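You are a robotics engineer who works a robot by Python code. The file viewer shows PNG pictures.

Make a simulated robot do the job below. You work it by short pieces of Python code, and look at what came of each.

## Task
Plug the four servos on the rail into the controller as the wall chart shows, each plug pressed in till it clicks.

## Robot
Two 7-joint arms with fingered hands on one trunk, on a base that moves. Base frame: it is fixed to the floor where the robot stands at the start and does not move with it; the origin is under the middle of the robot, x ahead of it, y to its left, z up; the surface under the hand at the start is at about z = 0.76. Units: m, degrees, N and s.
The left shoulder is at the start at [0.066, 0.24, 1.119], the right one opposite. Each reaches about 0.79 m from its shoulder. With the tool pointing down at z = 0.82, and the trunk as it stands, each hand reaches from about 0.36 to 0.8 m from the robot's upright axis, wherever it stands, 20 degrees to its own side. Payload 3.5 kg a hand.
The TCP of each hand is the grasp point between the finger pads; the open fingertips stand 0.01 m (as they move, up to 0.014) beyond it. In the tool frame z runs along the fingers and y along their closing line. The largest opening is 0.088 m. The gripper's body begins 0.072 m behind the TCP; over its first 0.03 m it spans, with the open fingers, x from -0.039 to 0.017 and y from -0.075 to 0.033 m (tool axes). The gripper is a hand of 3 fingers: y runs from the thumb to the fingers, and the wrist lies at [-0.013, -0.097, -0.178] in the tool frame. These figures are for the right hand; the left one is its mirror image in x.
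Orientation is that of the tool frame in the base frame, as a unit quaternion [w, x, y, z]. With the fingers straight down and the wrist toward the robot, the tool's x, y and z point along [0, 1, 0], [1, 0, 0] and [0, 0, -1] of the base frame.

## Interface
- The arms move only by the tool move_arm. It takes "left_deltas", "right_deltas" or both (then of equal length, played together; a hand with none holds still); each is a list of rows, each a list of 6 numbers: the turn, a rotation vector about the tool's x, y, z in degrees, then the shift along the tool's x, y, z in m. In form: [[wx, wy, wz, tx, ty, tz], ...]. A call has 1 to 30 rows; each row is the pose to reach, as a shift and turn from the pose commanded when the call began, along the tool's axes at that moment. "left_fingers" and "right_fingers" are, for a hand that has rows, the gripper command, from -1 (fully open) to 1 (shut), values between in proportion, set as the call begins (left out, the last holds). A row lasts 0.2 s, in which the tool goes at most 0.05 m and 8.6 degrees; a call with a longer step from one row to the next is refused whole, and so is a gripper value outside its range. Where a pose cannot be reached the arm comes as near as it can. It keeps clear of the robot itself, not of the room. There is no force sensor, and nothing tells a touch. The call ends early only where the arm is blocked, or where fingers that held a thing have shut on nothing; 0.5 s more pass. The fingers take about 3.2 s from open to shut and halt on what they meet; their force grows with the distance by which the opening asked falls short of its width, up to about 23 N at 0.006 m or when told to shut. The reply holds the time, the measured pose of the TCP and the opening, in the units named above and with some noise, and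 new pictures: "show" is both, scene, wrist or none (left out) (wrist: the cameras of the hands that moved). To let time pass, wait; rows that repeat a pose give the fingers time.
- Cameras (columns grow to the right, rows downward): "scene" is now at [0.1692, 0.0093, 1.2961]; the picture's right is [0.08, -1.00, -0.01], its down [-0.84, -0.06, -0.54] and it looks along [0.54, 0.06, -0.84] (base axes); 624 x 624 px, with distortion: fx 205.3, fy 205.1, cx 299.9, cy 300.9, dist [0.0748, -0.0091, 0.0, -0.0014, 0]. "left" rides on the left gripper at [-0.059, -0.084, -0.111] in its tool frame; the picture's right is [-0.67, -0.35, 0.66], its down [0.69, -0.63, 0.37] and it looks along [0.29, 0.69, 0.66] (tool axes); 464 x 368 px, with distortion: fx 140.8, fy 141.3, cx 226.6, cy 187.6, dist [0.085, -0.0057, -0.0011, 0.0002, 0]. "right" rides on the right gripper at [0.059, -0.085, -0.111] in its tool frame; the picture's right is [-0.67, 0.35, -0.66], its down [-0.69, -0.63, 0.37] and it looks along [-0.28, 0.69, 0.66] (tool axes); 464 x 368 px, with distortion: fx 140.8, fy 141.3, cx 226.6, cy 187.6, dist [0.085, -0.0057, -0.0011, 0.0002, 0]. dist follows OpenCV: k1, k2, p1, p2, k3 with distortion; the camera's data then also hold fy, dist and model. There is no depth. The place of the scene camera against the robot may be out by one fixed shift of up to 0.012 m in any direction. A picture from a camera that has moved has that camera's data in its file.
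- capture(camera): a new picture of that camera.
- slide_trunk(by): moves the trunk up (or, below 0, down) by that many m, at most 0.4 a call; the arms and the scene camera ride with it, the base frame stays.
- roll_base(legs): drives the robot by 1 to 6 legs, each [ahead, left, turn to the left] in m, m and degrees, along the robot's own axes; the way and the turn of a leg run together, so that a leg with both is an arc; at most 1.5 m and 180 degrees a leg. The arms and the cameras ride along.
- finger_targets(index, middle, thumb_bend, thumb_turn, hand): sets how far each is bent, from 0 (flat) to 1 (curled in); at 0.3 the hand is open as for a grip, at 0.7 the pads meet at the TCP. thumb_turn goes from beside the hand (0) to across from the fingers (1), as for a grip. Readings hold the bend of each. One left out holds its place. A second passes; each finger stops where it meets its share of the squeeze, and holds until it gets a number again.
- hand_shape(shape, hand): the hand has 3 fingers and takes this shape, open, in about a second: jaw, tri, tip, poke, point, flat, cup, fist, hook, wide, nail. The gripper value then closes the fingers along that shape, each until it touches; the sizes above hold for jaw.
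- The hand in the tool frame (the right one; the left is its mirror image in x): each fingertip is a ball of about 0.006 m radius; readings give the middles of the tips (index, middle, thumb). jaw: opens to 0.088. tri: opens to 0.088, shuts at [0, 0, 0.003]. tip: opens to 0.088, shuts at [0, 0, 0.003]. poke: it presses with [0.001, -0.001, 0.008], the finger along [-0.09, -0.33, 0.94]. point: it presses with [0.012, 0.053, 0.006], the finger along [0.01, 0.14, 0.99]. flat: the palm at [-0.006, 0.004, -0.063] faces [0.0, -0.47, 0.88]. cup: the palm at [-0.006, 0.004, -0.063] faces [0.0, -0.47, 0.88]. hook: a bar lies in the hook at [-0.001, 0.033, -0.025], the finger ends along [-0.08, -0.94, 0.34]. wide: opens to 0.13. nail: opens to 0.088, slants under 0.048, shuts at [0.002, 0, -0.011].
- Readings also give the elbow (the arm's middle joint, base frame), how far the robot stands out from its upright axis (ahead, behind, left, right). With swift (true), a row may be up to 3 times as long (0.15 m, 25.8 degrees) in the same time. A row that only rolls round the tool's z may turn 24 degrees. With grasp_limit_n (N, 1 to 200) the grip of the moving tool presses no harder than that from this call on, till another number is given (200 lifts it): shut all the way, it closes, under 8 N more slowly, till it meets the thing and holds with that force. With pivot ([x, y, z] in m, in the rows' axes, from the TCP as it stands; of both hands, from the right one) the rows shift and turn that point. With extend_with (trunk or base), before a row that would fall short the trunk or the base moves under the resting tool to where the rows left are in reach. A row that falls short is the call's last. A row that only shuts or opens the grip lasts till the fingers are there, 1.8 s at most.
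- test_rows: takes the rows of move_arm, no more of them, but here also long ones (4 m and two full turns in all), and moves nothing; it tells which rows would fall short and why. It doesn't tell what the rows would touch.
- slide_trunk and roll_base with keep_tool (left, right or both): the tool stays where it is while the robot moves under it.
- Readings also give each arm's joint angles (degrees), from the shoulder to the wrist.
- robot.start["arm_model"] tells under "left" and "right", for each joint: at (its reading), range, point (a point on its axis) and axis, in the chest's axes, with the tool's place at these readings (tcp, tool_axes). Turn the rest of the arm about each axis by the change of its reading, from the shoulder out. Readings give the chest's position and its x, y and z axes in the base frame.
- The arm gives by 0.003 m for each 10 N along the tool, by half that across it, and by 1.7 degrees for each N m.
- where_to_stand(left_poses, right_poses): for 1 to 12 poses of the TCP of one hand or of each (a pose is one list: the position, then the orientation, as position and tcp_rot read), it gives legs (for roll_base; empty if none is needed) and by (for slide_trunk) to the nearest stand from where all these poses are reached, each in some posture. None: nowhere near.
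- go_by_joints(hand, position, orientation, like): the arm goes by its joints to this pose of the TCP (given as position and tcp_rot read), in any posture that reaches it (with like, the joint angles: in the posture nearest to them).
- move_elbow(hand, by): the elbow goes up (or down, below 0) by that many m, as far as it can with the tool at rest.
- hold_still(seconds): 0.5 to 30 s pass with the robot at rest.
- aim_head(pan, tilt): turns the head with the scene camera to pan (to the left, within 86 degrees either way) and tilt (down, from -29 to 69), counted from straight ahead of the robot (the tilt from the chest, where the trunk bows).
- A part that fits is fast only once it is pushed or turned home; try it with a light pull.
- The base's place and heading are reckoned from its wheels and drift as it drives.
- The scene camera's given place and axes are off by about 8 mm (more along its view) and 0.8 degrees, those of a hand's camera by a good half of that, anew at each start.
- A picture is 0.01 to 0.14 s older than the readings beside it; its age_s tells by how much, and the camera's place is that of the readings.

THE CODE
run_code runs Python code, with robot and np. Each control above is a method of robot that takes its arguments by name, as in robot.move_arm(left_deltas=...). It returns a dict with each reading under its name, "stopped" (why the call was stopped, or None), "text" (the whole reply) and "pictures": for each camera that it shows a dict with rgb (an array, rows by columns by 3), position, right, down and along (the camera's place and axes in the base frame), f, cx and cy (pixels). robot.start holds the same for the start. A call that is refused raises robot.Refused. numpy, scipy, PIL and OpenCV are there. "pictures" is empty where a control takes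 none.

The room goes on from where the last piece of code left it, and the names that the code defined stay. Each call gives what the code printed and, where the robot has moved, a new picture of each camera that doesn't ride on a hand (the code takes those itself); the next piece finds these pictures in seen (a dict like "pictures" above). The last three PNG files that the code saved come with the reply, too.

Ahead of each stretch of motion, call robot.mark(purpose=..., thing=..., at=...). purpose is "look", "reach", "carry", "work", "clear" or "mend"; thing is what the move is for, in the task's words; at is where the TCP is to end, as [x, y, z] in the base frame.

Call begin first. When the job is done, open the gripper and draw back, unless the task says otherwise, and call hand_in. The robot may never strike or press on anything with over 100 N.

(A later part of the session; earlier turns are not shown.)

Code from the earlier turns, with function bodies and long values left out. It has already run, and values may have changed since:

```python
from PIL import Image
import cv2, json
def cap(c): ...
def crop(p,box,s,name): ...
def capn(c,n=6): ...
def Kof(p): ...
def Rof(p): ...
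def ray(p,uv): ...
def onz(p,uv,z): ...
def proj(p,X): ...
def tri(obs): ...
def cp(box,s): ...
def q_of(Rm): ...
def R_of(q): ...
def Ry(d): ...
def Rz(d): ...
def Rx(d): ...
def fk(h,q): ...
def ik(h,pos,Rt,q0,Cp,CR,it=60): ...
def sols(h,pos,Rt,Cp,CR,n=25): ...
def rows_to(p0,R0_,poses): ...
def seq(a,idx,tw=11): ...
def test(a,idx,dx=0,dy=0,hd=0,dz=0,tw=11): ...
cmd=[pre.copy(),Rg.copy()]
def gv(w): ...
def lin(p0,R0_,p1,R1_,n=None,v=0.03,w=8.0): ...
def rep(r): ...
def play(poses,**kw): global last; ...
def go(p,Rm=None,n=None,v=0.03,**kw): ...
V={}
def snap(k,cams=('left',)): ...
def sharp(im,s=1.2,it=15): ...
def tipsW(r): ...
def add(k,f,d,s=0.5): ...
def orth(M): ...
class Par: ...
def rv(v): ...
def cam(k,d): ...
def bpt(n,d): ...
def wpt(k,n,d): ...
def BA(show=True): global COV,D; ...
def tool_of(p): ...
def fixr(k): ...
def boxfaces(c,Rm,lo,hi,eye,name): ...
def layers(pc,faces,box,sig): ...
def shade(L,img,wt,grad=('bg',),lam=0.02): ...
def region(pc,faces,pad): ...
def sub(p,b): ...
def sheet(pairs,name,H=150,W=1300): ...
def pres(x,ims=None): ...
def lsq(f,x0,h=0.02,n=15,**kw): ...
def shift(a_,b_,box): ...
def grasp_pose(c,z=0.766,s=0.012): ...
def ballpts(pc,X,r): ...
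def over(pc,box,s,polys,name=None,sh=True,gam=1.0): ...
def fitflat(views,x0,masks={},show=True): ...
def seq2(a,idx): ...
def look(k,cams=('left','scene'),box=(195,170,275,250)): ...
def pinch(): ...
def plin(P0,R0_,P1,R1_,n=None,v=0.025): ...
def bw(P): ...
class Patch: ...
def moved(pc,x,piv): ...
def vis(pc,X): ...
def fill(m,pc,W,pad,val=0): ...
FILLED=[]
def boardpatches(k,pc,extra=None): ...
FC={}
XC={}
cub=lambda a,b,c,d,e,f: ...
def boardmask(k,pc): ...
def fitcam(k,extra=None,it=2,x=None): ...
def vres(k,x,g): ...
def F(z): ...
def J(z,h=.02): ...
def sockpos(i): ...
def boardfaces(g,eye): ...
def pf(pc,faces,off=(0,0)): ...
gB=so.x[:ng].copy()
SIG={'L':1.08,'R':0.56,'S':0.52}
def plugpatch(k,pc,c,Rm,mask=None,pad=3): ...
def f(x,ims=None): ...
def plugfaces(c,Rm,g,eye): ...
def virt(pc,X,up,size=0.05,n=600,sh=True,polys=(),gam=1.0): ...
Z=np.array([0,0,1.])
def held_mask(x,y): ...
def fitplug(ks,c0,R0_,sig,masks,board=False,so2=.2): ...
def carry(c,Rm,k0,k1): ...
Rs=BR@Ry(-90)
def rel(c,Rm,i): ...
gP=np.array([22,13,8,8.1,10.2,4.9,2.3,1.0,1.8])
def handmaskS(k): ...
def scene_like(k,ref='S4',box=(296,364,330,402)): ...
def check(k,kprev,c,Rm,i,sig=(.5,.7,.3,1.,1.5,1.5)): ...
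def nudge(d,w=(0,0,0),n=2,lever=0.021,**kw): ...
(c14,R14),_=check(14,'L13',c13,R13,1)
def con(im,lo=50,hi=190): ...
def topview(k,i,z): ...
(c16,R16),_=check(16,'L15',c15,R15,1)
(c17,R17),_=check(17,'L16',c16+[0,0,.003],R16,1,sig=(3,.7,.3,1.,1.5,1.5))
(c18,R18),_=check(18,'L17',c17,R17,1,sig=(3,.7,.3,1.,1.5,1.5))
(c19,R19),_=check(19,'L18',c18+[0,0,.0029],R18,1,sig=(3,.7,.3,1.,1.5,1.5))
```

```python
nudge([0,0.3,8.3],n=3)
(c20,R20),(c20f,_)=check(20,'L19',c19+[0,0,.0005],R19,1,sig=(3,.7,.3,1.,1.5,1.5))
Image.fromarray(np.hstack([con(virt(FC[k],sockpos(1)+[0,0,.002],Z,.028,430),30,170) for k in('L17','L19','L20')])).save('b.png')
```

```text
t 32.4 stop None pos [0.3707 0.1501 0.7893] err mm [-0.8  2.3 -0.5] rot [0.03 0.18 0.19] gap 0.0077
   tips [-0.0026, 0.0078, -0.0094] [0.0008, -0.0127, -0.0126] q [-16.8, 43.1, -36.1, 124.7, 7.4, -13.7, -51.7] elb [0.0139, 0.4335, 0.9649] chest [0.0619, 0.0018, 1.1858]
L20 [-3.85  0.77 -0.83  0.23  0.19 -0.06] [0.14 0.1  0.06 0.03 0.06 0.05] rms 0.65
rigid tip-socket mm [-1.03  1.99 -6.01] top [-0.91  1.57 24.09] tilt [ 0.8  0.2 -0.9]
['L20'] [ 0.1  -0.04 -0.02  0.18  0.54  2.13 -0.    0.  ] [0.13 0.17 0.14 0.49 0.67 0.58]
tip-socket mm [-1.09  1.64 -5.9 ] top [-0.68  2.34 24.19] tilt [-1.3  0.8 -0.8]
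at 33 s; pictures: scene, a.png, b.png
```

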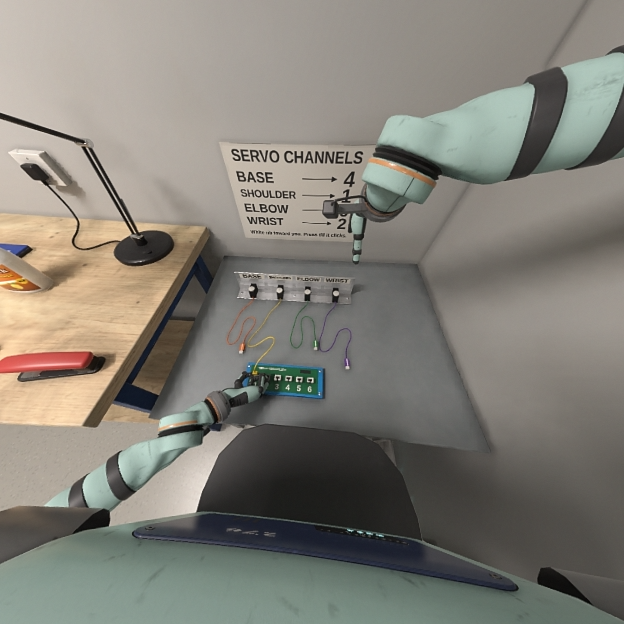

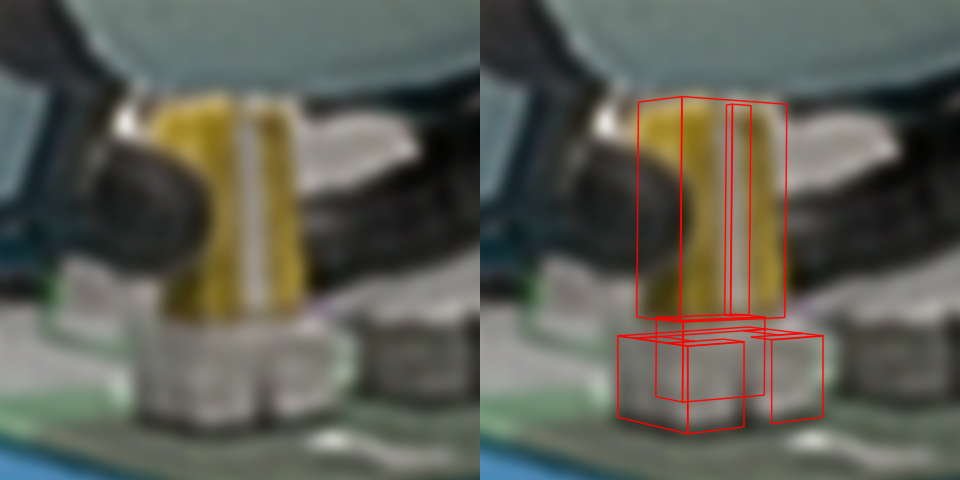

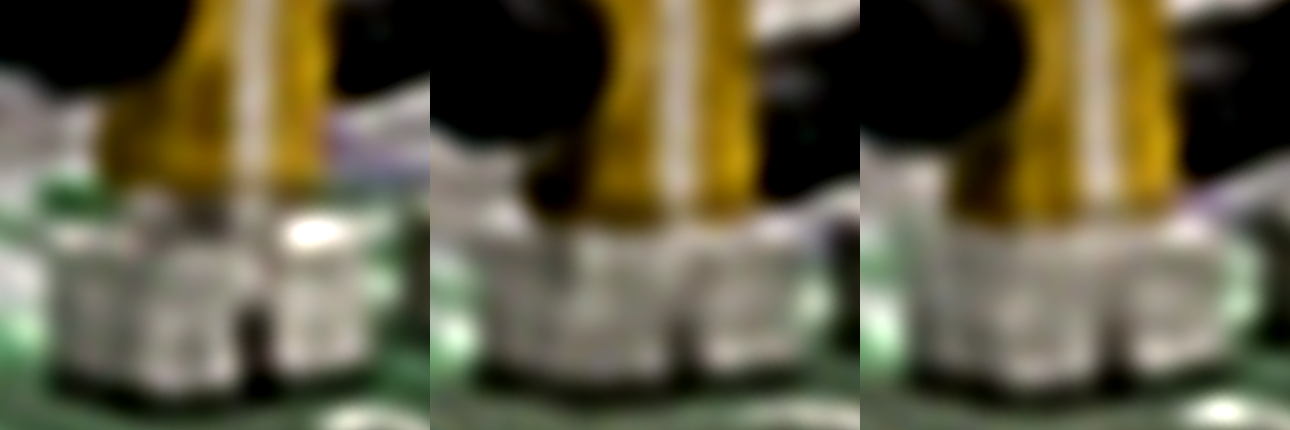

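```python
nudge([0.3,-1.0,4.0],n=3,grasp_limit_n=12,left_fingers=1.0)
(c21,R21),_=check(21,'L20',c20,R20,1,sig=(3,.7,.3,1.,1.5,1.5))
pc=FC['L11'];y=75;x0=gB[7];zt=gB[8]
Image.fromarray(np.hstack([virt(pc,sockpos(i),np.array([1,0,0.]),.024,430,polys=[bw([[x0-3,(3.5-i)*30-5.4,zt-d],[x0+3,(3.5-i)*30-5.4,zt-d]]) for d in ds],gam=.7) for i,ds in((1,()),(1,(0,6,9)),(2,(0,6,9)))])).save('b.png')
```

```text
t 33.6 stop None pos [0.3704 0.147  0.7947] err mm [-1.4  0.2  0.9] rot [-0.22  0.24  0.17] gap 0.0062
   tips [-0.0082, 0.0082, -0.0105] [-0.0002, -0.0124, -0.0122] q [-16.8, 43.1, -36.0, 125.6, 7.7, -14.4, -51.4] elb [0.0139, 0.4335, 0.9649] chest [0.0623, 0.0013, 1.1859]
L21 [-2.64  0.96 -0.52  0.25  0.37 -0.04] [0.11 0.08 0.05 0.03 0.06 0.04] rms 0.61
rigid tip-socket mm [ 0.01  0.35 -1.41] top [ 0.18 -0.02 28.69] tilt [ 0.7  0.3 -1. ]
['L21'] [-3.53  0.17 -0.05  0.41 -1.04  0.19 -0.01  0.  ] [0.12 0.13 0.14 0.48 0.63 0.51]
tip-socket mm [ 0.19  0.54 -4.93] top [-0.19  0.27 25.16] tilt [ 0.5 -0.7 -0.6]
at 35 s; pictures: scene, a.png, b.png
```

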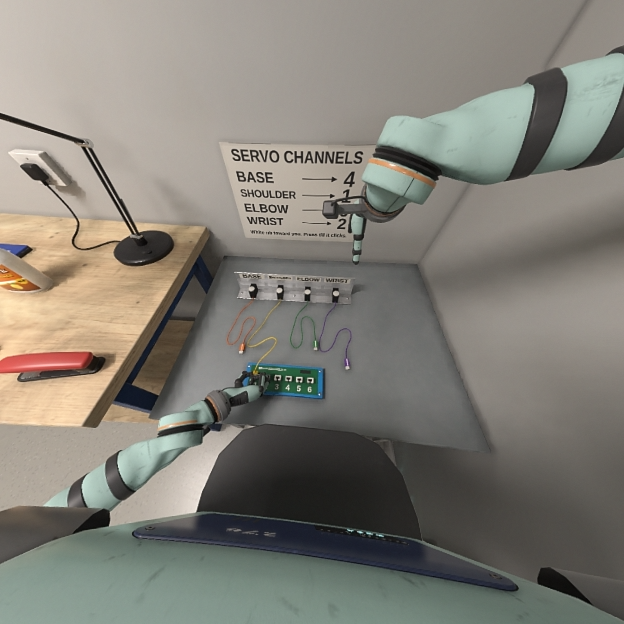

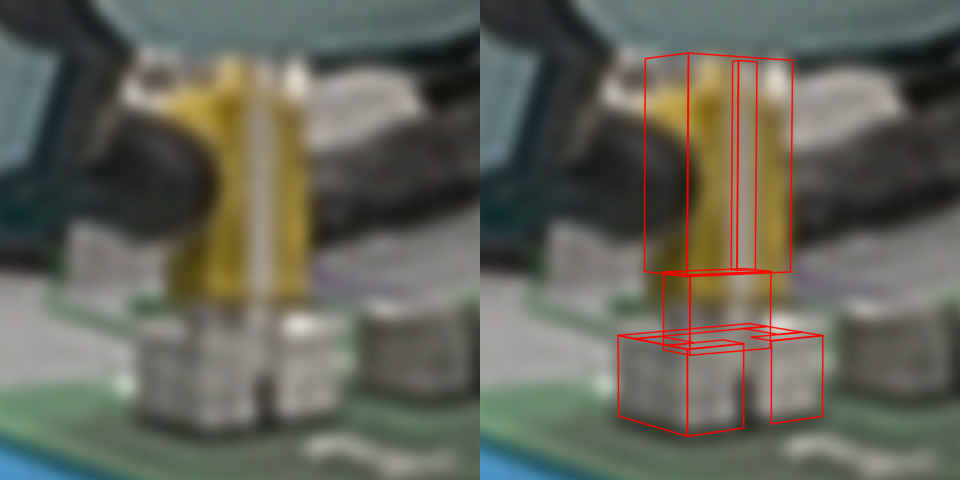

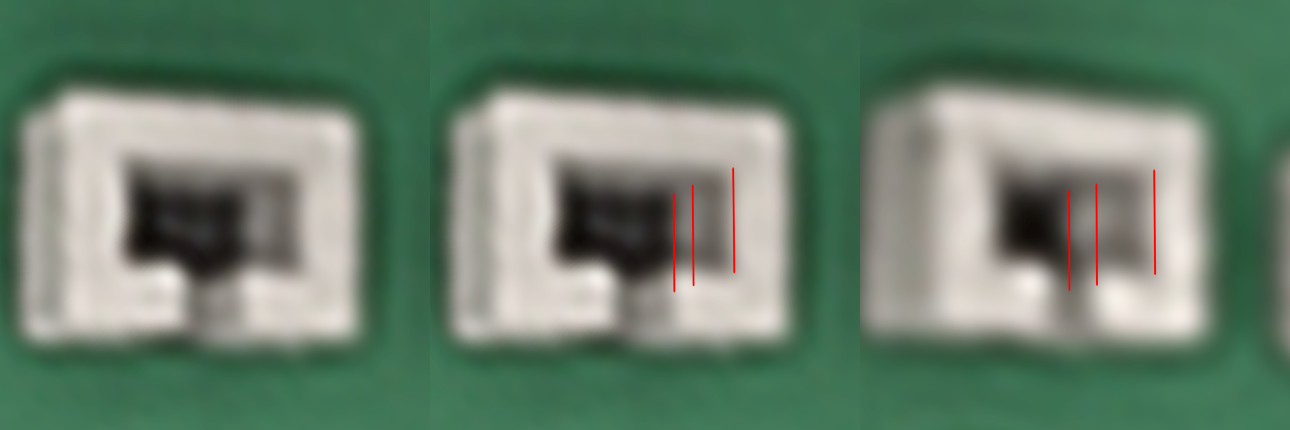

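```python
print(V['L19']['r']['text']);print(V['L21']['r']['text'][:420])
print(robot.test_rows(left_deltas=rows_to(cmd[0],cmd[1],[(cmd[0]-[0,0,d],cmd[1]) for d in(.005,.01,.015,.02,.025)]))['text'])
for k in range(12,22):
    r=V['L%d'%k]['r'];cp_=np.array(r['chest position']);cr=np.array(r['chest axes']).T
    print(k,(cr@fk('left',r['left_joint angles'])[0]+cp_).round(4),r['left_position'].round(4),FC['L%d'%k]['position'].round(4),r['chest axes'][2],r['left_bend'],r['left_fingertips'][1])
Image.fromarray(np.vstack([np.hstack([over(V['L%d'%k],(190,165,275,250),5,[],gam=.5) for k in ks_]) for ks_ in((14,17,18),(19,20,21))])).save('a.png')
Image.fromarray(np.hstack([over(V[k],(195,360,285,440),7,[],sh=False,gam=.7) for k in('S19','S21')])).save('b.png')
```

```text
clock: 31.5
left_position: [0.3706, 0.1497, 0.7883]
left_tcp_rot: [0.012, 0.861, 0.011, 0.508]
left_finger_gap: 0.008
left_shape: nail
left_bend: [0.74, 1.0, 0.5, 1.0]
left_fingertips: [[-0.0026, 0.0078, -0.0094], [0.0072, -0.0023, -0.0488], [0.0017, -0.0129, -0.0122]]
left_joint angles: [-16.8, 42.8, -36.2, 124.0, 7.1, -12.7, -52.2]
left_elbow: [0.0156, 0.4296, 0.9612]
right_position: [0.5576, -0.072, 1.0894]
right_tcp_rot: [-0.001, 0.707, 0.707, -0.003]
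right_finger_gap: 0.0879
right_shape: jaw
right_bend: [0.3, 0.3, 0.3, 0.97]
right_fingertips: [[0.0051, 0.0493, 0.0017], [-0.0087, 0.0501, 0.0033], [0.0006, -0.0504, 0.0006]]
right_joint angles: [120.1, 53.4, -100.2, 112.3, -126.6, 77.2, -111.8]
right_elbow: [0.3666, -0.3405, 1.3509]
left joints allow a turn about the tool's z of: [200.0, -40.0]
trunk travel left (down, up): [-0.263, 0.192]
robot x, y, heading: [0.0626, 0.0009, -0.0]
stands out: [0.561, 0.247, 0.507, 0.41]
chest position: [0.0608, 0.0009, 1.1874]
chest axes: [[0.9951, 0.0004, -0.0987], [-0.0004, 1.0, -0.0006], [0.0987, 0.0007, 0.9951]]
head pan, tilt: [4.8, 47.6]
clock: 33.6
left_position: [0.3704, 0.147, 0.7947]
left_tcp_rot: [0.011, 0.863, 0.011, 0.506]
left_finger_gap: 0.0062
left_shape: nail
left_bend: [0.74, 1.0, 0.5, 1.0]
left_fingertips: [[-0.0082, 0.0082, -0.0105], [0.0072, -0.0023, -0.0488], [-0.0002, -0.0124, -0.0122]]
left_joint angles: [-16.8, 43.1, -36.0, 125.6, 7.7, -14.4, -51.4]
left_elbow: [0.0139, 0.4335, 0.9649]
right_position: [0.5582, -0.0732, 1.0884]
righ
every row is in reach
left fingertips at the last pose, as now bent (base frame): [[0.361, 0.139, 0.771], [0.332, 0.149, 0.799], [0.361, 0.16, 0.774]]
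12 [0.3661 0.1493 0.8136] [0.3703 0.1505 0.812 ] [0.2467 0.234  0.8203] [0.0999, 0.0005, 0.995] [0.74, 1.0, 0.5, 1.0] [0.0074, -0.0022, -0.0488]
13 [0.3657 0.1487 0.8067] [0.3699 0.1491 0.8053] [0.2465 0.2323 0.8142] [0.1006, 0.0006, 0.9949] [0.74, 0.99, 0.5, 1.0] [0.0069, -0.003, -0.0469]
14 [0.367  0.1476 0.8057] [0.3707 0.1467 0.8042] [0.2481 0.2318 0.8105] [0.1005, 0.0006, 0.9949] [0.74, 0.99, 0.5, 1.0] [0.0069, -0.003, -0.0469]
15 [0.3673 0.1491 0.801 ] [0.3713 0.1485 0.8007] [0.2473 0.2328 0.8064] [0.1002, 0.0004, 0.995] [0.74, 0.99, 0.5, 1.0] [0.0069, -0.003, -0.0469]
16 [0.3688 0.1473 0.7986] [0.3717 0.1479 0.7987] [0.2477 0.2323 0.8038] [0.1001, 0.0003, 0.995] [0.74, 1.0, 0.5, 1.0] [0.0072, -0.0023, -0.0488]
17 [0.3685 0.148  0.7964] [0.3714 0.1473 0.7957] [0.2473 0.2329 0.8017] [0.0999, 0.0003, 0.995] [0.74, 1.0, 0.5, 1.0] [0.0072, -0.0023, -0.0488]
18 [0.3691 0.1475 0.7915] [0.372  0.1483 0.7901] [0.2469 0.2338 0.7966] [0.0993, 0.0008, 0.9951] [0.74, 1.0, 0.5, 1.0] [0.0072, -0.0023, -0.0488]
19 [0.3677 0.1483 0.7908] [0.371  0.1482 0.7885] [0.2462 0.2334 0.7939] [0.0987, 0.0007, 0.9951] [0.74, 1.0, 0.5, 1.0] [0.0072, -0.0023, -0.0488]
20 [0.3681 0.1495 0.7909] [0.3715 0.1496 0.7903] [0.2465 0.2342 0.7967] [0.1001, 0.0011, 0.995] [0.74, 1.0, 0.5, 1.0] [0.0072, -0.0023, -0.0488]
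21 [0.3688 0.1471 0.7961] [0.3714 0.1478 0.7946] [0.2476 0.2327 0.8013] [0.1003, 0.0006, 0.995] [0.74, 1.0, 0.5, 1.0] [0.0072, -0.0023, -0.0488]
at 35 s; pictures: scene, a.png, b.png
```

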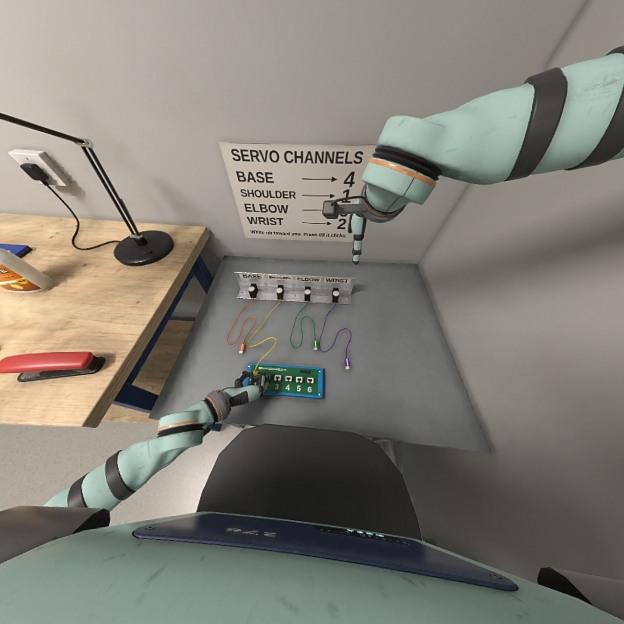

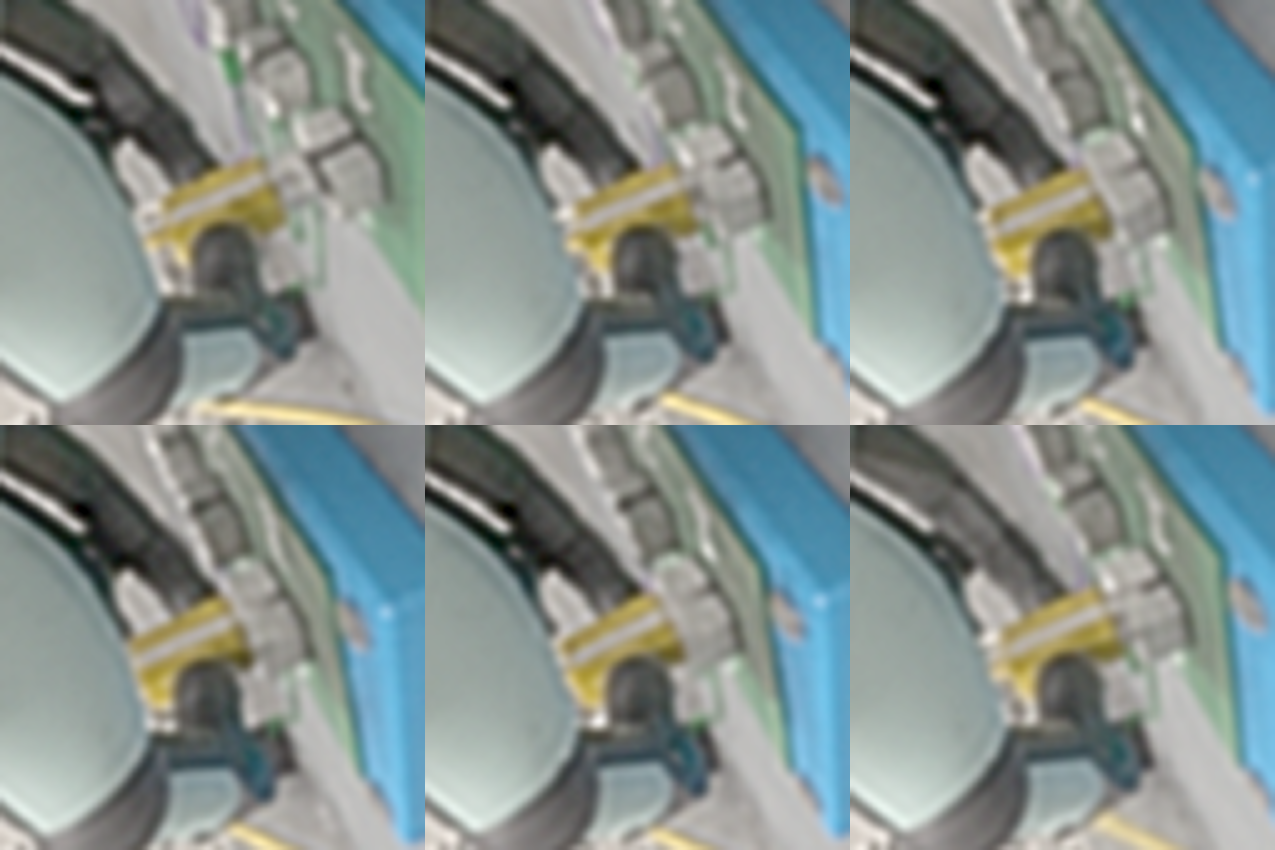

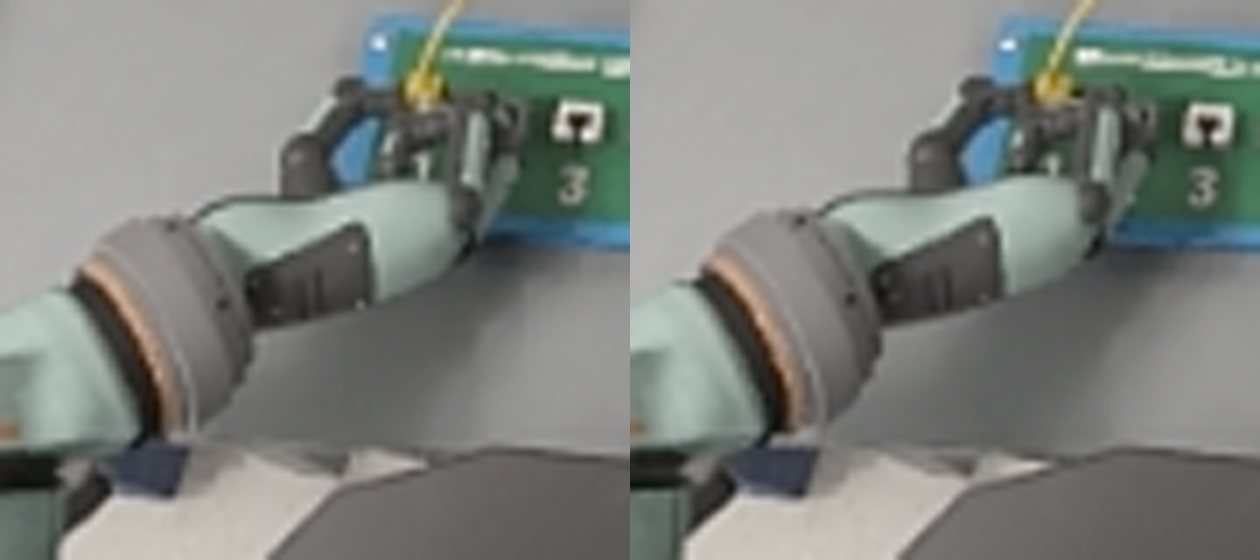

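```python
robot.mark(purpose="work",thing="SHOULDER plug into channel 1",at=[float(x) for x in cmd[0]+[0.003,0,0.012]])
p0=cmd[0].copy()
play([(p0+np.array(d)/1000,cmd[1]) for d in([0,0,0],[0,0,1],[1,0,7],[2.5,0,14],[3.3,0,19.5])],left_fingers=gv(0.019),grasp_limit_n=200)
def fitseat(k,i,kprev,depth=6,mask=None):
    snap(k,('left','scene'));K='L%s'%k;fixr(K);V[K]['filled']=list(set(FILLED+[i]));fitcam(K,x=XC[kprev][1],it=1);pc=FC[K]
    T=tipsF(K);uv=proj(pc,T);print('tips-socket',((T[[0,2]]-sockpos(i))*1000).round(1).tolist())
    m=lambda x,y:(np.hypot(x-uv[0,0],y-uv[0,1])>7.5)&(np.hypot(x-uv[2,0],y-uv[2,1])>8.5)
    c,Rm,ims=fitplug([K],sockpos(i)+[0,0,(8.1-depth)/1000],Rs,np.array([3,.7,.3,1,3,2]),{K:m},board=True,so2=.02);rel(c,Rm,i)
    scene_like('S%s'%k,box=(296,364,330,402) if i<3 else (232,264,350,304));ps=FC['S%s'%k];u,v=proj(ps,c+[0,0,.022])[0].astype(int)
    Image.fromarray(np.hstack([virt(pc,sockpos(i)+[0,0,.015],Z,.06,576,gam=.8),over(ps,(u-16,v-16,u+16,v+16),18,[],sh=False,gam=.6)])).save('a.png')
    return c,Rm
def tipsF(K):
    pc0,x,piv=XC[K];return piv+(tipsW(V[K]['r'])-piv)@rv(np.radians(x[3:])).T+x[:3]/1000
c22,R22=fitseat(22,1,'L12',4.7)
```

```text
t 36.8 stop None pos [0.3754 0.1466 0.8147] err mm [ 0.3 -0.2  1.4] rot [-0.06  0.08  0.13] gap 0.021
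   tips [-0.0025, 0.0171, -0.011] [-0.0024, -0.0174, -0.0105] q [-16.3, 44.3, -35.2, 129.4, 9.5, -18.5, -49.6] elb [0.0184, 0.4377, 0.9683] chest [0.0624, 0.0001, 1.1869]
L22 [-2.51 -0.06 -2.58  0.56  0.37  0.02] [0.07 0.05 0.05 0.03 0.05 0.03] rms 0.64
tips-socket [[3.6, -22.5, 33.6], [3.9, 12.0, 32.8]]
['L22'] [ 2.24  0.19 -0.36 -1.45 -6.08  4.96 -0.    0.  ] [0.07 0.11 0.13 0.43 0.49 0.34]
tip-socket mm [ 1.21 -0.52 -2.38] top [-1.95  2.12 27.44] tilt [-4.9 -6.1 -1.5]
S22 shift [ 0.2659 -0.591 ] unexplained [ 0.1317 -0.1903] [0.0088 0.0087]
at 37 s; pictures: scene, a.png
```

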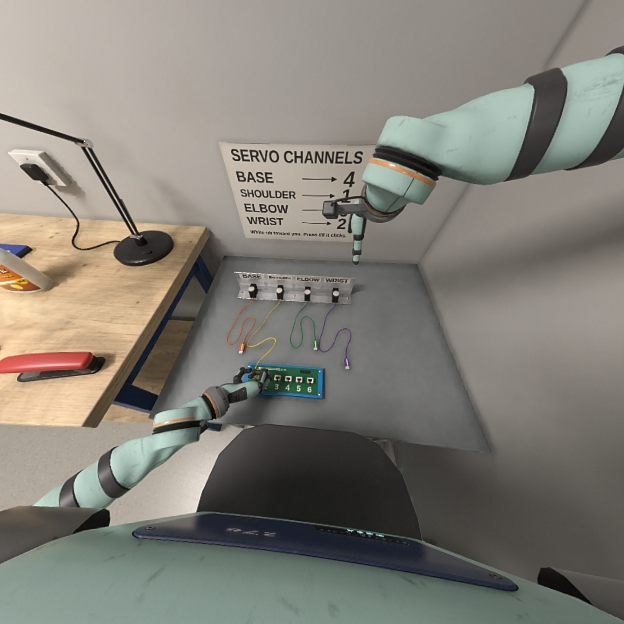

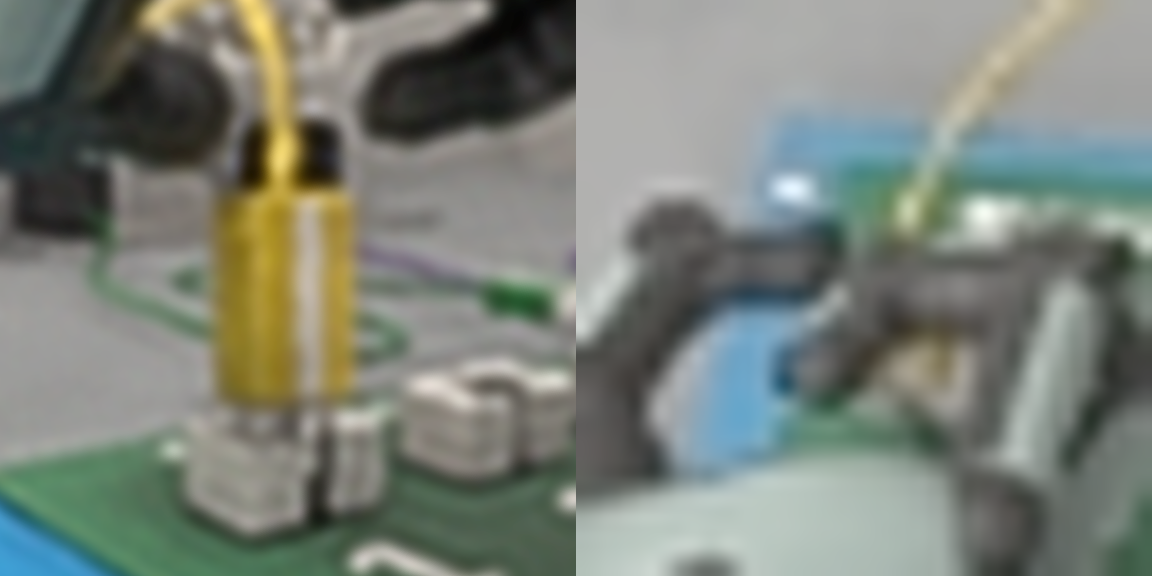

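```python
mid14=c14+R14@[0.013,0,0.003]
def midF(K): return carry(mid14,R14,'L14',K)[0]
e=(midF('L22')-sockpos(1))*1000;print(e)
nudge([-0.8-e[0],0.3-e[1],-1],n=4,left_fingers=gv(0.003))
c23,R23=fitseat(23,1,'L22',2.6);print((midF('L23')-sockpos(1))*1000)
```

```text
[ 1.9338 -1.9654 32.4263]
t 38.6 stop None pos [0.3725 0.1487 0.8124] err mm [ 0.1 -0.3  0.1] rot [-0.06  0.18  0.13] gap 0.0034
   tips [-0.0034, 0.0081, -0.01] [-0.0019, -0.008, -0.0103] q [-16.8, 44.7, -35.0, 129.3, 9.3, -17.8, -49.8] elb [0.0176, 0.4383, 0.9692] chest [0.0623, 0.0001, 1.1869]
L23 [-1.92  0.4  -1.75  0.59  0.42  0.1 ] [0.07 0.05 0.05 0.03 0.05 0.03] rms 0.62
tips-socket [[2.2, -11.1, 30.9], [2.5, 5.0, 32.1]]
['L23'] [-0.88 -0.06 -0.27  0.01 -4.61  1.95 -0.    0.  ] [0.1  0.11 0.14 0.44 0.73 0.56]
tip-socket mm [ 0.92 -0.33 -3.45] top [-1.5   0.69 26.54] tilt [-1.9 -4.6  0. ]
S23 shift [ 0.2944 -0.6075] unexplained [ 0.135  -0.2101] [0.0094 0.0098]
[ 0.1101  0.4125 31.2066]
at 39 s; pictures: scene, a.png
```

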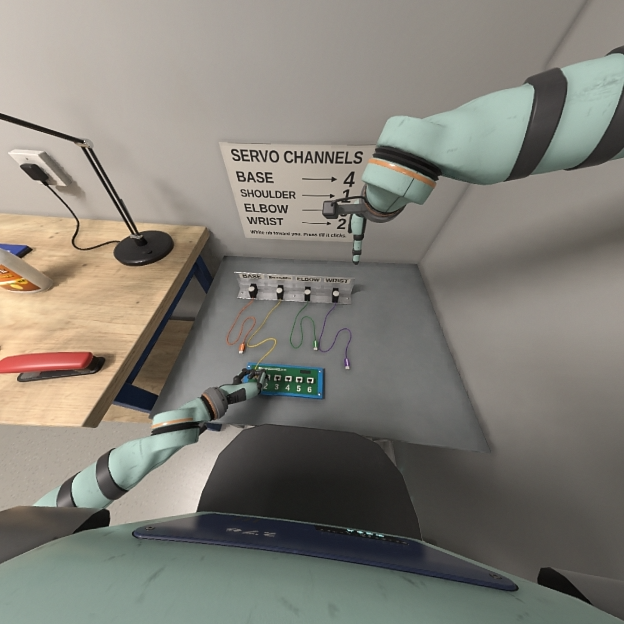

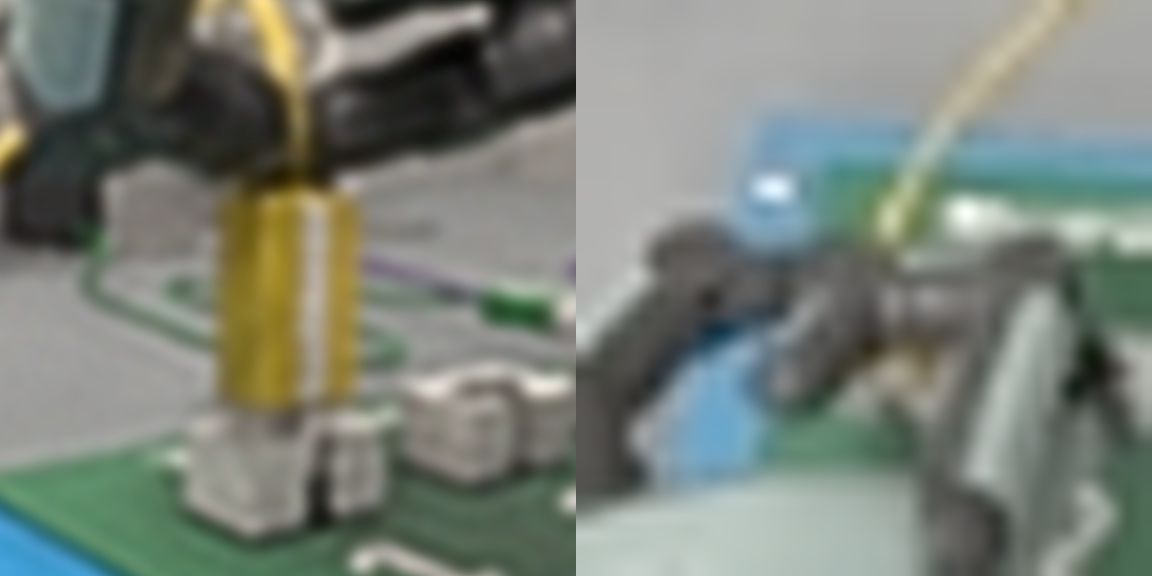

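```python
nudge([-0.3,0,-10.5],n=6,left_fingers=1.0)
def seatview(k,i,kprev,size=.06):
    snap(k,('left','scene'));K='L%s'%k;fixr(K);V[K]['filled']=list(set(FILLED+[i]));fitcam(K,x=XC[kprev][1],it=1);pc=FC[K]
    print('mid',((midF(K)-sockpos(i))*1000).round(1),'chest',last['chest axes'][2])
    Image.fromarray(np.hstack([virt(pc,sockpos(i)+[0,0,.015],Z,size,480,gam=.7),con(virt(pc,sockpos(i)+[0,0,.002],Z,.03,480),30,170)])).save('a.png')
seatview(24,1,'L23')
```

```text
t 40.5 stop None pos [0.3721 0.1487 0.8091] err mm [-0.  -0.3  7.3] rot [-0.22  0.08  0.17] gap 0.0002
   tips [-0.0032, 0.0029, -0.0109] [-0.001, -0.0034, -0.0122] q [-16.7, 44.4, -35.3, 128.2, 8.7, -16.5, -50.1] elb [0.0167, 0.438, 0.971] chest [0.0605, 0.0007, 1.1865]
L24 [-1.99  0.6  -1.69  0.42  0.48  0.  ] [0.08 0.06 0.05 0.03 0.05 0.03] rms 0.63
mid [-1.  -0.4 27.2] chest [0.0992, 0.0, 0.9951]
at 40 s; pictures: scene, a.png
```

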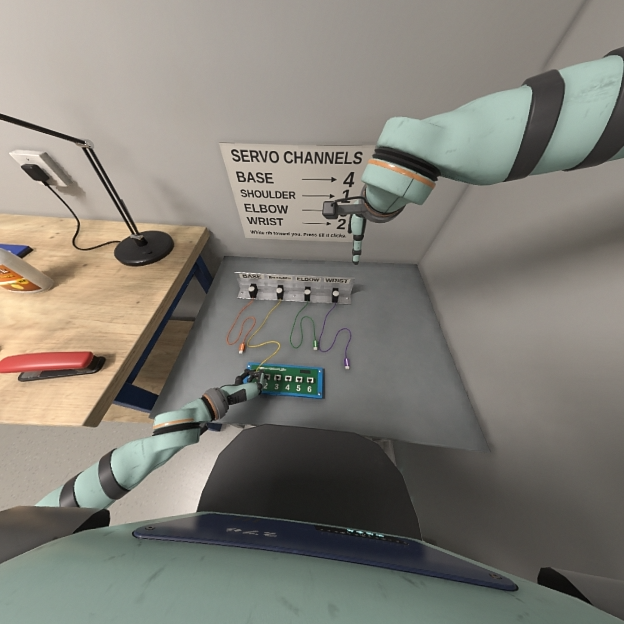

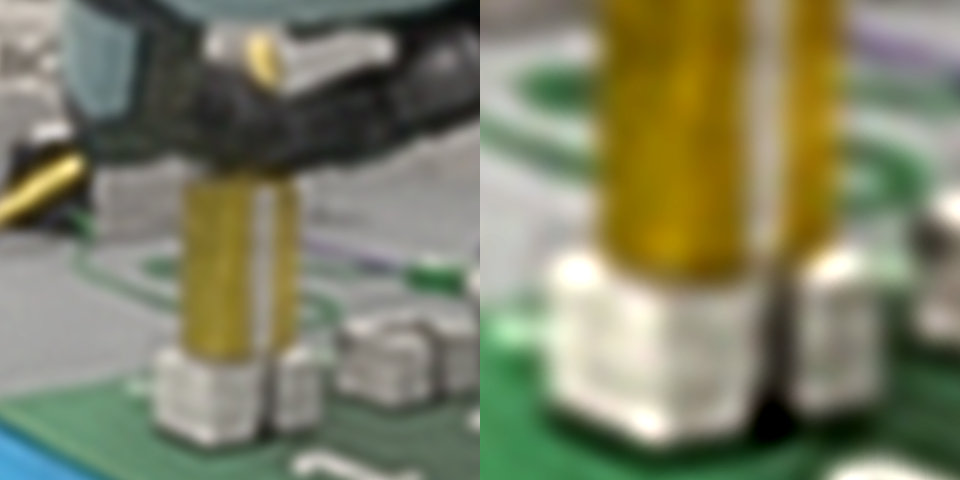

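```python
def rel_rows(ds,**kw):
    p0=cmd[0].copy();return play([(p0+np.array(d)/1000,cmd[1]) for d in ds],**kw)
rel_rows([[0,0,5],[0,0,8],[0,0,8.5],[0,0,7],[0,0,1],[0,0,-5]],left_fingers=gv(0.019))
rel_rows([[0,0,0]],left_fingers=1.0,grasp_limit_n=10)
seatview(25,1,'L17');A=np.array(Image.open('a.png'))
rel_rows([[0,0,2],[0,0,4]])
seatview(26,1,'L17');Image.fromarray(np.vstack([A,np.array(Image.open('a.png'))])).save('a.png')
```

```text
t 42.1 stop None pos [0.3717 0.15   0.7972] err mm [-0.4  1.   0.4] rot [-0.22  0.08  0.17] gap 0.0204
   tips [-0.0017, 0.0163, -0.0097] [-0.0015, -0.0159, -0.0117] q [-16.9, 43.7, -35.8, 126.1, 7.4, -14.7, -50.8] elb [0.0129, 0.4363, 0.966] chest [0.0635, 0.0013, 1.1865]
t 43.6 stop None pos [0.3717 0.1498 0.7973] err mm [-0.4  0.8  0.5] rot [-0.22  0.08  0.17] gap 0.0075
   tips [-0.0022, 0.0089, -0.0114] [-0.0016, -0.0131, -0.012] q [-16.8, 43.7, -35.8, 126.2, 7.5, -14.7, -50.8] elb [0.0183, 0.4344, 0.9672] chest [0.0636, 0.0013, 1.1865]
L25 [-2.95  0.63 -1.6   0.29  0.58 -0.11] [0.11 0.08 0.05 0.03 0.06 0.04] rms 0.6
mid [-2.2  1.2 16.1] chest [0.1005, 0.0005, 0.9949]
t 44.3 stop None pos [0.3723 0.1488 0.799 ] err mm [ 0.2 -0.2 -1.8] rot [-0.22  0.08  0.17] gap 0.0069
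   tips [-0.0029, 0.0073, -0.0102] [-0.0026, -0.0132, -0.0122] q [-16.9, 43.9, -35.7, 126.8, 7.7, -15.2, -50.5] elb [0.0166, 0.4367, 0.9685] chest [0.0636, 0.0018, 1.1864]
L26 [-3.54  1.08 -1.29  0.41  0.54 -0.06] [0.11 0.08 0.06 0.03 0.06 0.04] rms 0.6
mid [-1.9  1.6 18.6] chest [0.1012, 0.0008, 0.9949]
at 44 s; pictures: scene, a.png
```

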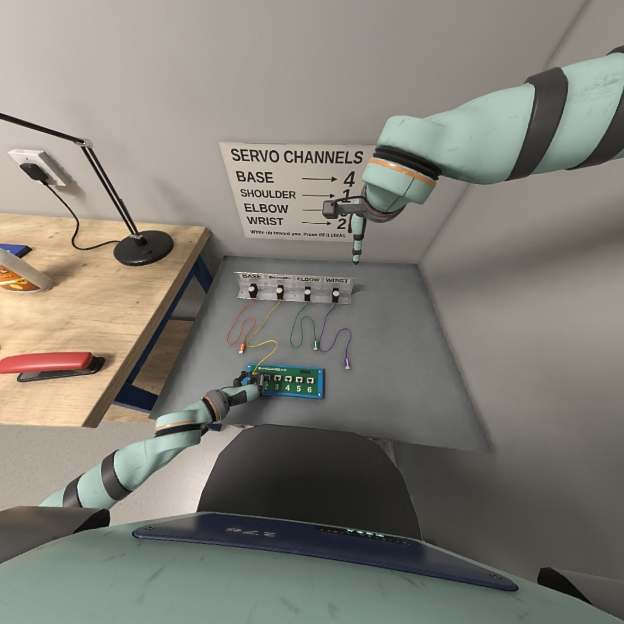

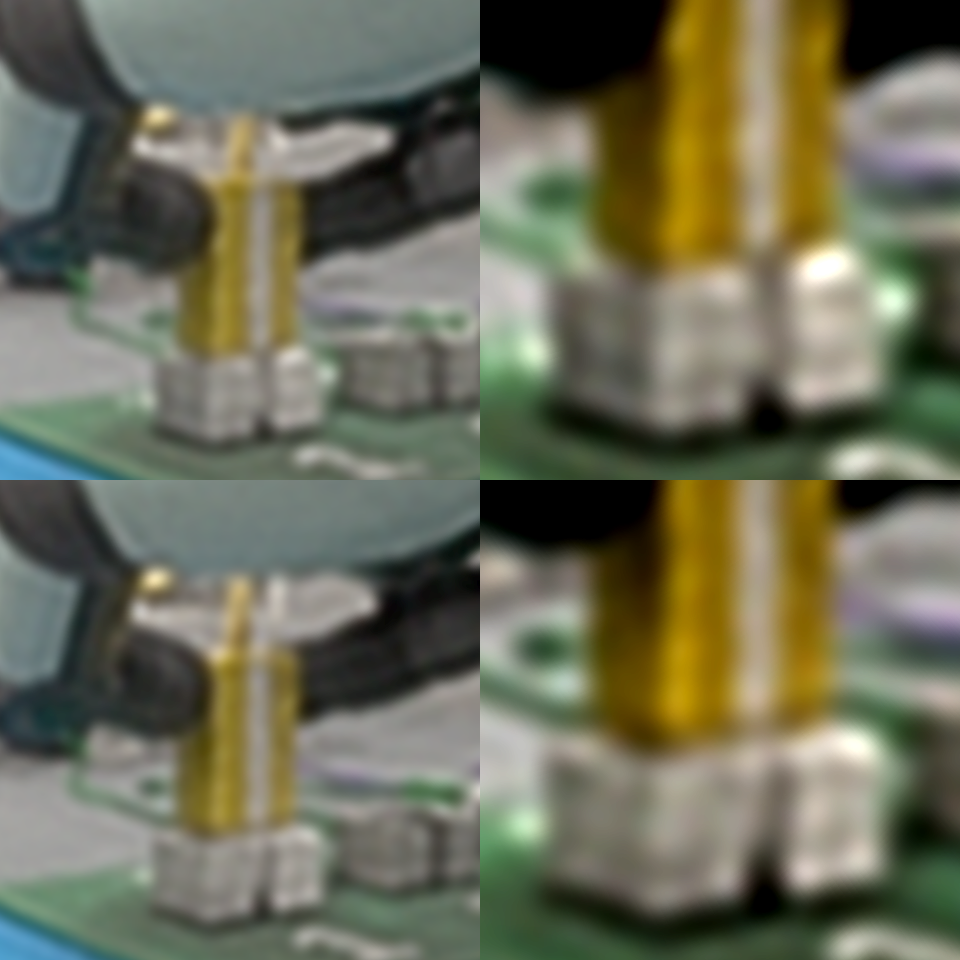

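```python
def gapfit(K,i,g0=1.0,ims=None,ztop=0.022):
    pc=FC[K];s=sockpos(i);M=np.zeros(pc['rgb'].shape[:2]);y=(3.5-i)*30
    fill(M,pc,cub(-7,6,y-8.6,y+8.6,2.5,12),2,1);fill(M,pc,cub(-5,4,y-6.5,y+6.5,12,12+g0+5),0,1)
    ys,xs=np.nonzero(M);b=(xs.min()-2,ys.min()-2,xs.max()+3,ys.max()+3);P=Patch(pc,b,M[b[1]:b[3],b[0]:b[2]],SIG['L'])
    M2=np.zeros_like(M);fill(M2,pc,cub(-5,-4.5,y-5,y+3,12+g0+18,12+g0+24.5),0,1)
    d=s-pc['position'];u=np.cross(d,Z);u/=np.linalg.norm(u)
    def f(x,ims=None):
        q=dict(pc);q['position']=pc['position']-(u*x[0]+Z*x[1])/1000
        pl=plugfaces(s+(u*x[2]+Z*x[3])/1000,Rs,gP,q['position']);B=boardfaces(gB,q['position'])
        nose=[g for g in pl if g and g[0][0][0] in 'nk'];body=[g for g in pl if g and g[0][0][0] in 'br']
        j=max(j for j,g in enumerate(B) if any(n=='s%dt'%i for n,_ in g))
        return np.r_[P.res(pf(q,B[:j]+nose+B[j:j+1]+body+B[j+1:]),ims),x[:3]/1.0]
    so=lsq(f,np.array([0,0,0,g0]),n=15)
    if ims is not None: f(so.x,ims)
    print(K,'gap %.2f'%so.x[3],'abs %.2f'%(so.x[3]+so.x[1]),so.x[:3].round(2));return so.x[3]
ims=[]
for k,g in((18,2),(19,2),(20,2),(21,3),(22,3),(23,3),(24,.5),(25,.5),(26,.5)): gapfit('L%d'%k,1,g,ims)
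sheet(ims,'a.png',150)
def prof(K,i):
    im=virt(FC[K],sockpos(i)+[-.004,0,.012],Z,.05,500,sh=False).astype(float);ye=(im[...,0]-im[...,2])/(im.sum(-1)+30)
    p=ye[:,225:295].mean(1);h=np.median(p[200:300])/2;j=np.nonzero(p>h)[0];j=j[j>90];return 12+(250-j.max())/10,12+(250-j.min())/10
for k in range(17,27): print(k,prof('L%d'%k,1))
```

```text
L18 gap 1.37 abs 2.12 [-0.92  0.75  0.77]
L19 gap 0.30 abs 2.30 [-1.6   2.    1.75]
L20 gap 0.67 abs 3.06 [-1.27  2.4   0.67]
L21 gap 1.96 abs 3.54 [ 0.43  1.58 -0.97]
L22 gap 2.79 abs 3.65 [-0.48  0.86  0.08]
L23 gap 2.47 abs 3.17 [-0.7   0.7   0.55]
L24 gap 0.92 abs 1.57 [-0.34  0.65  0.24]
L25 gap 0.78 abs 2.15 [-0.37  1.36 -0.27]
L26 gap 0.97 abs 2.24 [-0.56  1.28 -0.3 ]
17 (np.float64(3.5999999999999996), np.float64(27.1))
18 (np.float64(2.0999999999999996), np.float64(23.8))
19 (np.float64(1.5999999999999996), np.float64(23.0))
20 (np.float64(2.1999999999999993), np.float64(23.4))
21 (np.float64(3.4000000000000004), np.float64(26.4))
22 (np.float64(3.5999999999999996), np.float64(27.9))
23 (np.float64(3.1999999999999993), np.float64(27.9))
24 (np.float64(0.8000000000000007), np.float64(25.4))
25 (np.float64(1.5), np.float64(24.5))
26 (np.float64(1.6999999999999993), np.float64(25.3))
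at 44 s; pictures: a.png
```

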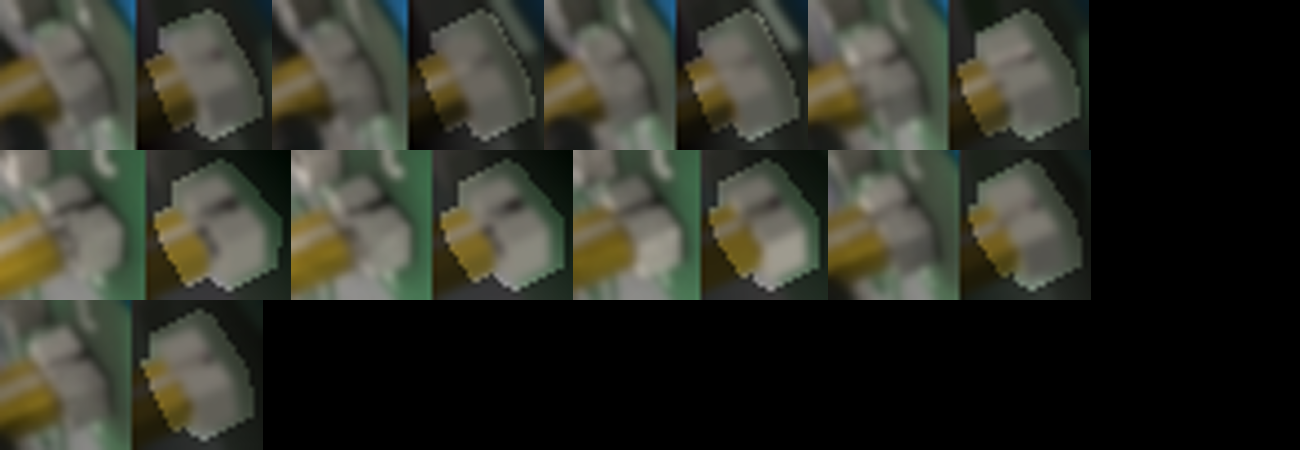

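```python
def strips(Ks,i,name='a.png',gam=.7):
    out=[]
    for K in Ks:
        ii=i
        if isinstance(K,tuple): K,ii=K
        im=virt(FC[K],sockpos(ii)+[0,0,.009],Z,.044,528,gam=gam)[:,144:384].copy()
        for z in(0,22): y=int(264-(z-9)*12);im[y,:30]=im[y,-30:]=(255,0,0)
        cv2.putText(im,K,(4,20),0,.6,(255,255,255),2);out.append(im)
    Image.fromarray(np.hstack(out)).save(name)
strips(['L20','L21','L23','L24','L25','L26'],1)
```

```text
at 44 s; pictures: a.png
```

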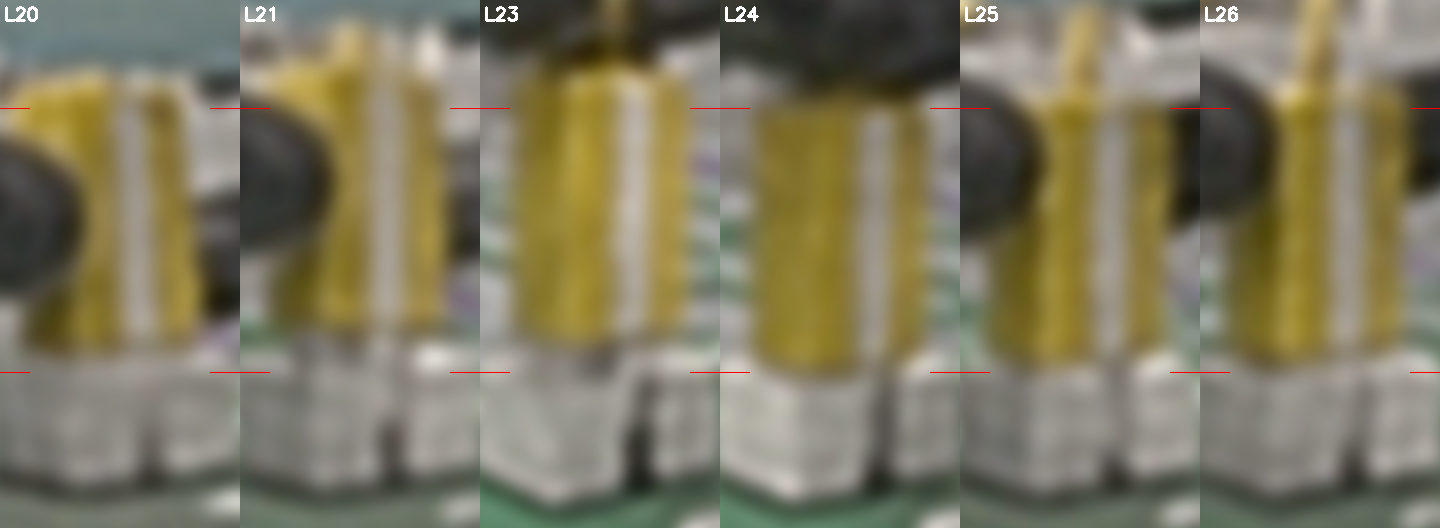

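```python
robot.mark(purpose="clear",thing="SHOULDER plug in channel 1",at=[float(x) for x in cmd[0]+[-0.014,0,0.002]])
rel_rows([[0,0,-1.5],[0,0,-1.5],[-3,0,-1],[-9,0,0],[-14,0,2]],left_fingers=gv(0.025),grasp_limit_n=200)
FILLED=[1]
seatview(27,1,'L26');strips(['L23','L24','L25','L26','L27'],1);gapfit('L27',1,.5);print(prof('L27',1))
crop(V['S27'],(225,290,365,400),7,'b.png')
```

```text
t 45.8 stop None pos [0.3581 0.1496 0.8025] err mm [-0.   0.6 -0.3] rot [-0.12  0.08  0.23] gap 0.025
   tips [-0.0024, 0.0195, -0.0098] [-0.0021, -0.02, -0.0109] q [-19.5, 44.0, -35.4, 128.4, 6.5, -14.9, -51.0] elb [-0.0005, 0.4357, 0.9731] chest [0.0623, 0.0008, 1.1862]
L27 [-2.26 -0.15 -1.25  0.43  0.51  0.05] [0.13 0.08 0.06 0.03 0.07 0.05] rms 0.54
mid [-15.3   1.1  22.3] chest [0.1005, 0.0005, 0.9949]
L27 gap 1.27 abs 1.95 [-1.    0.68  0.17]
(np.float64(2.0), np.float64(27.9))
at 46 s; pictures: scene, a.png, b.png
```

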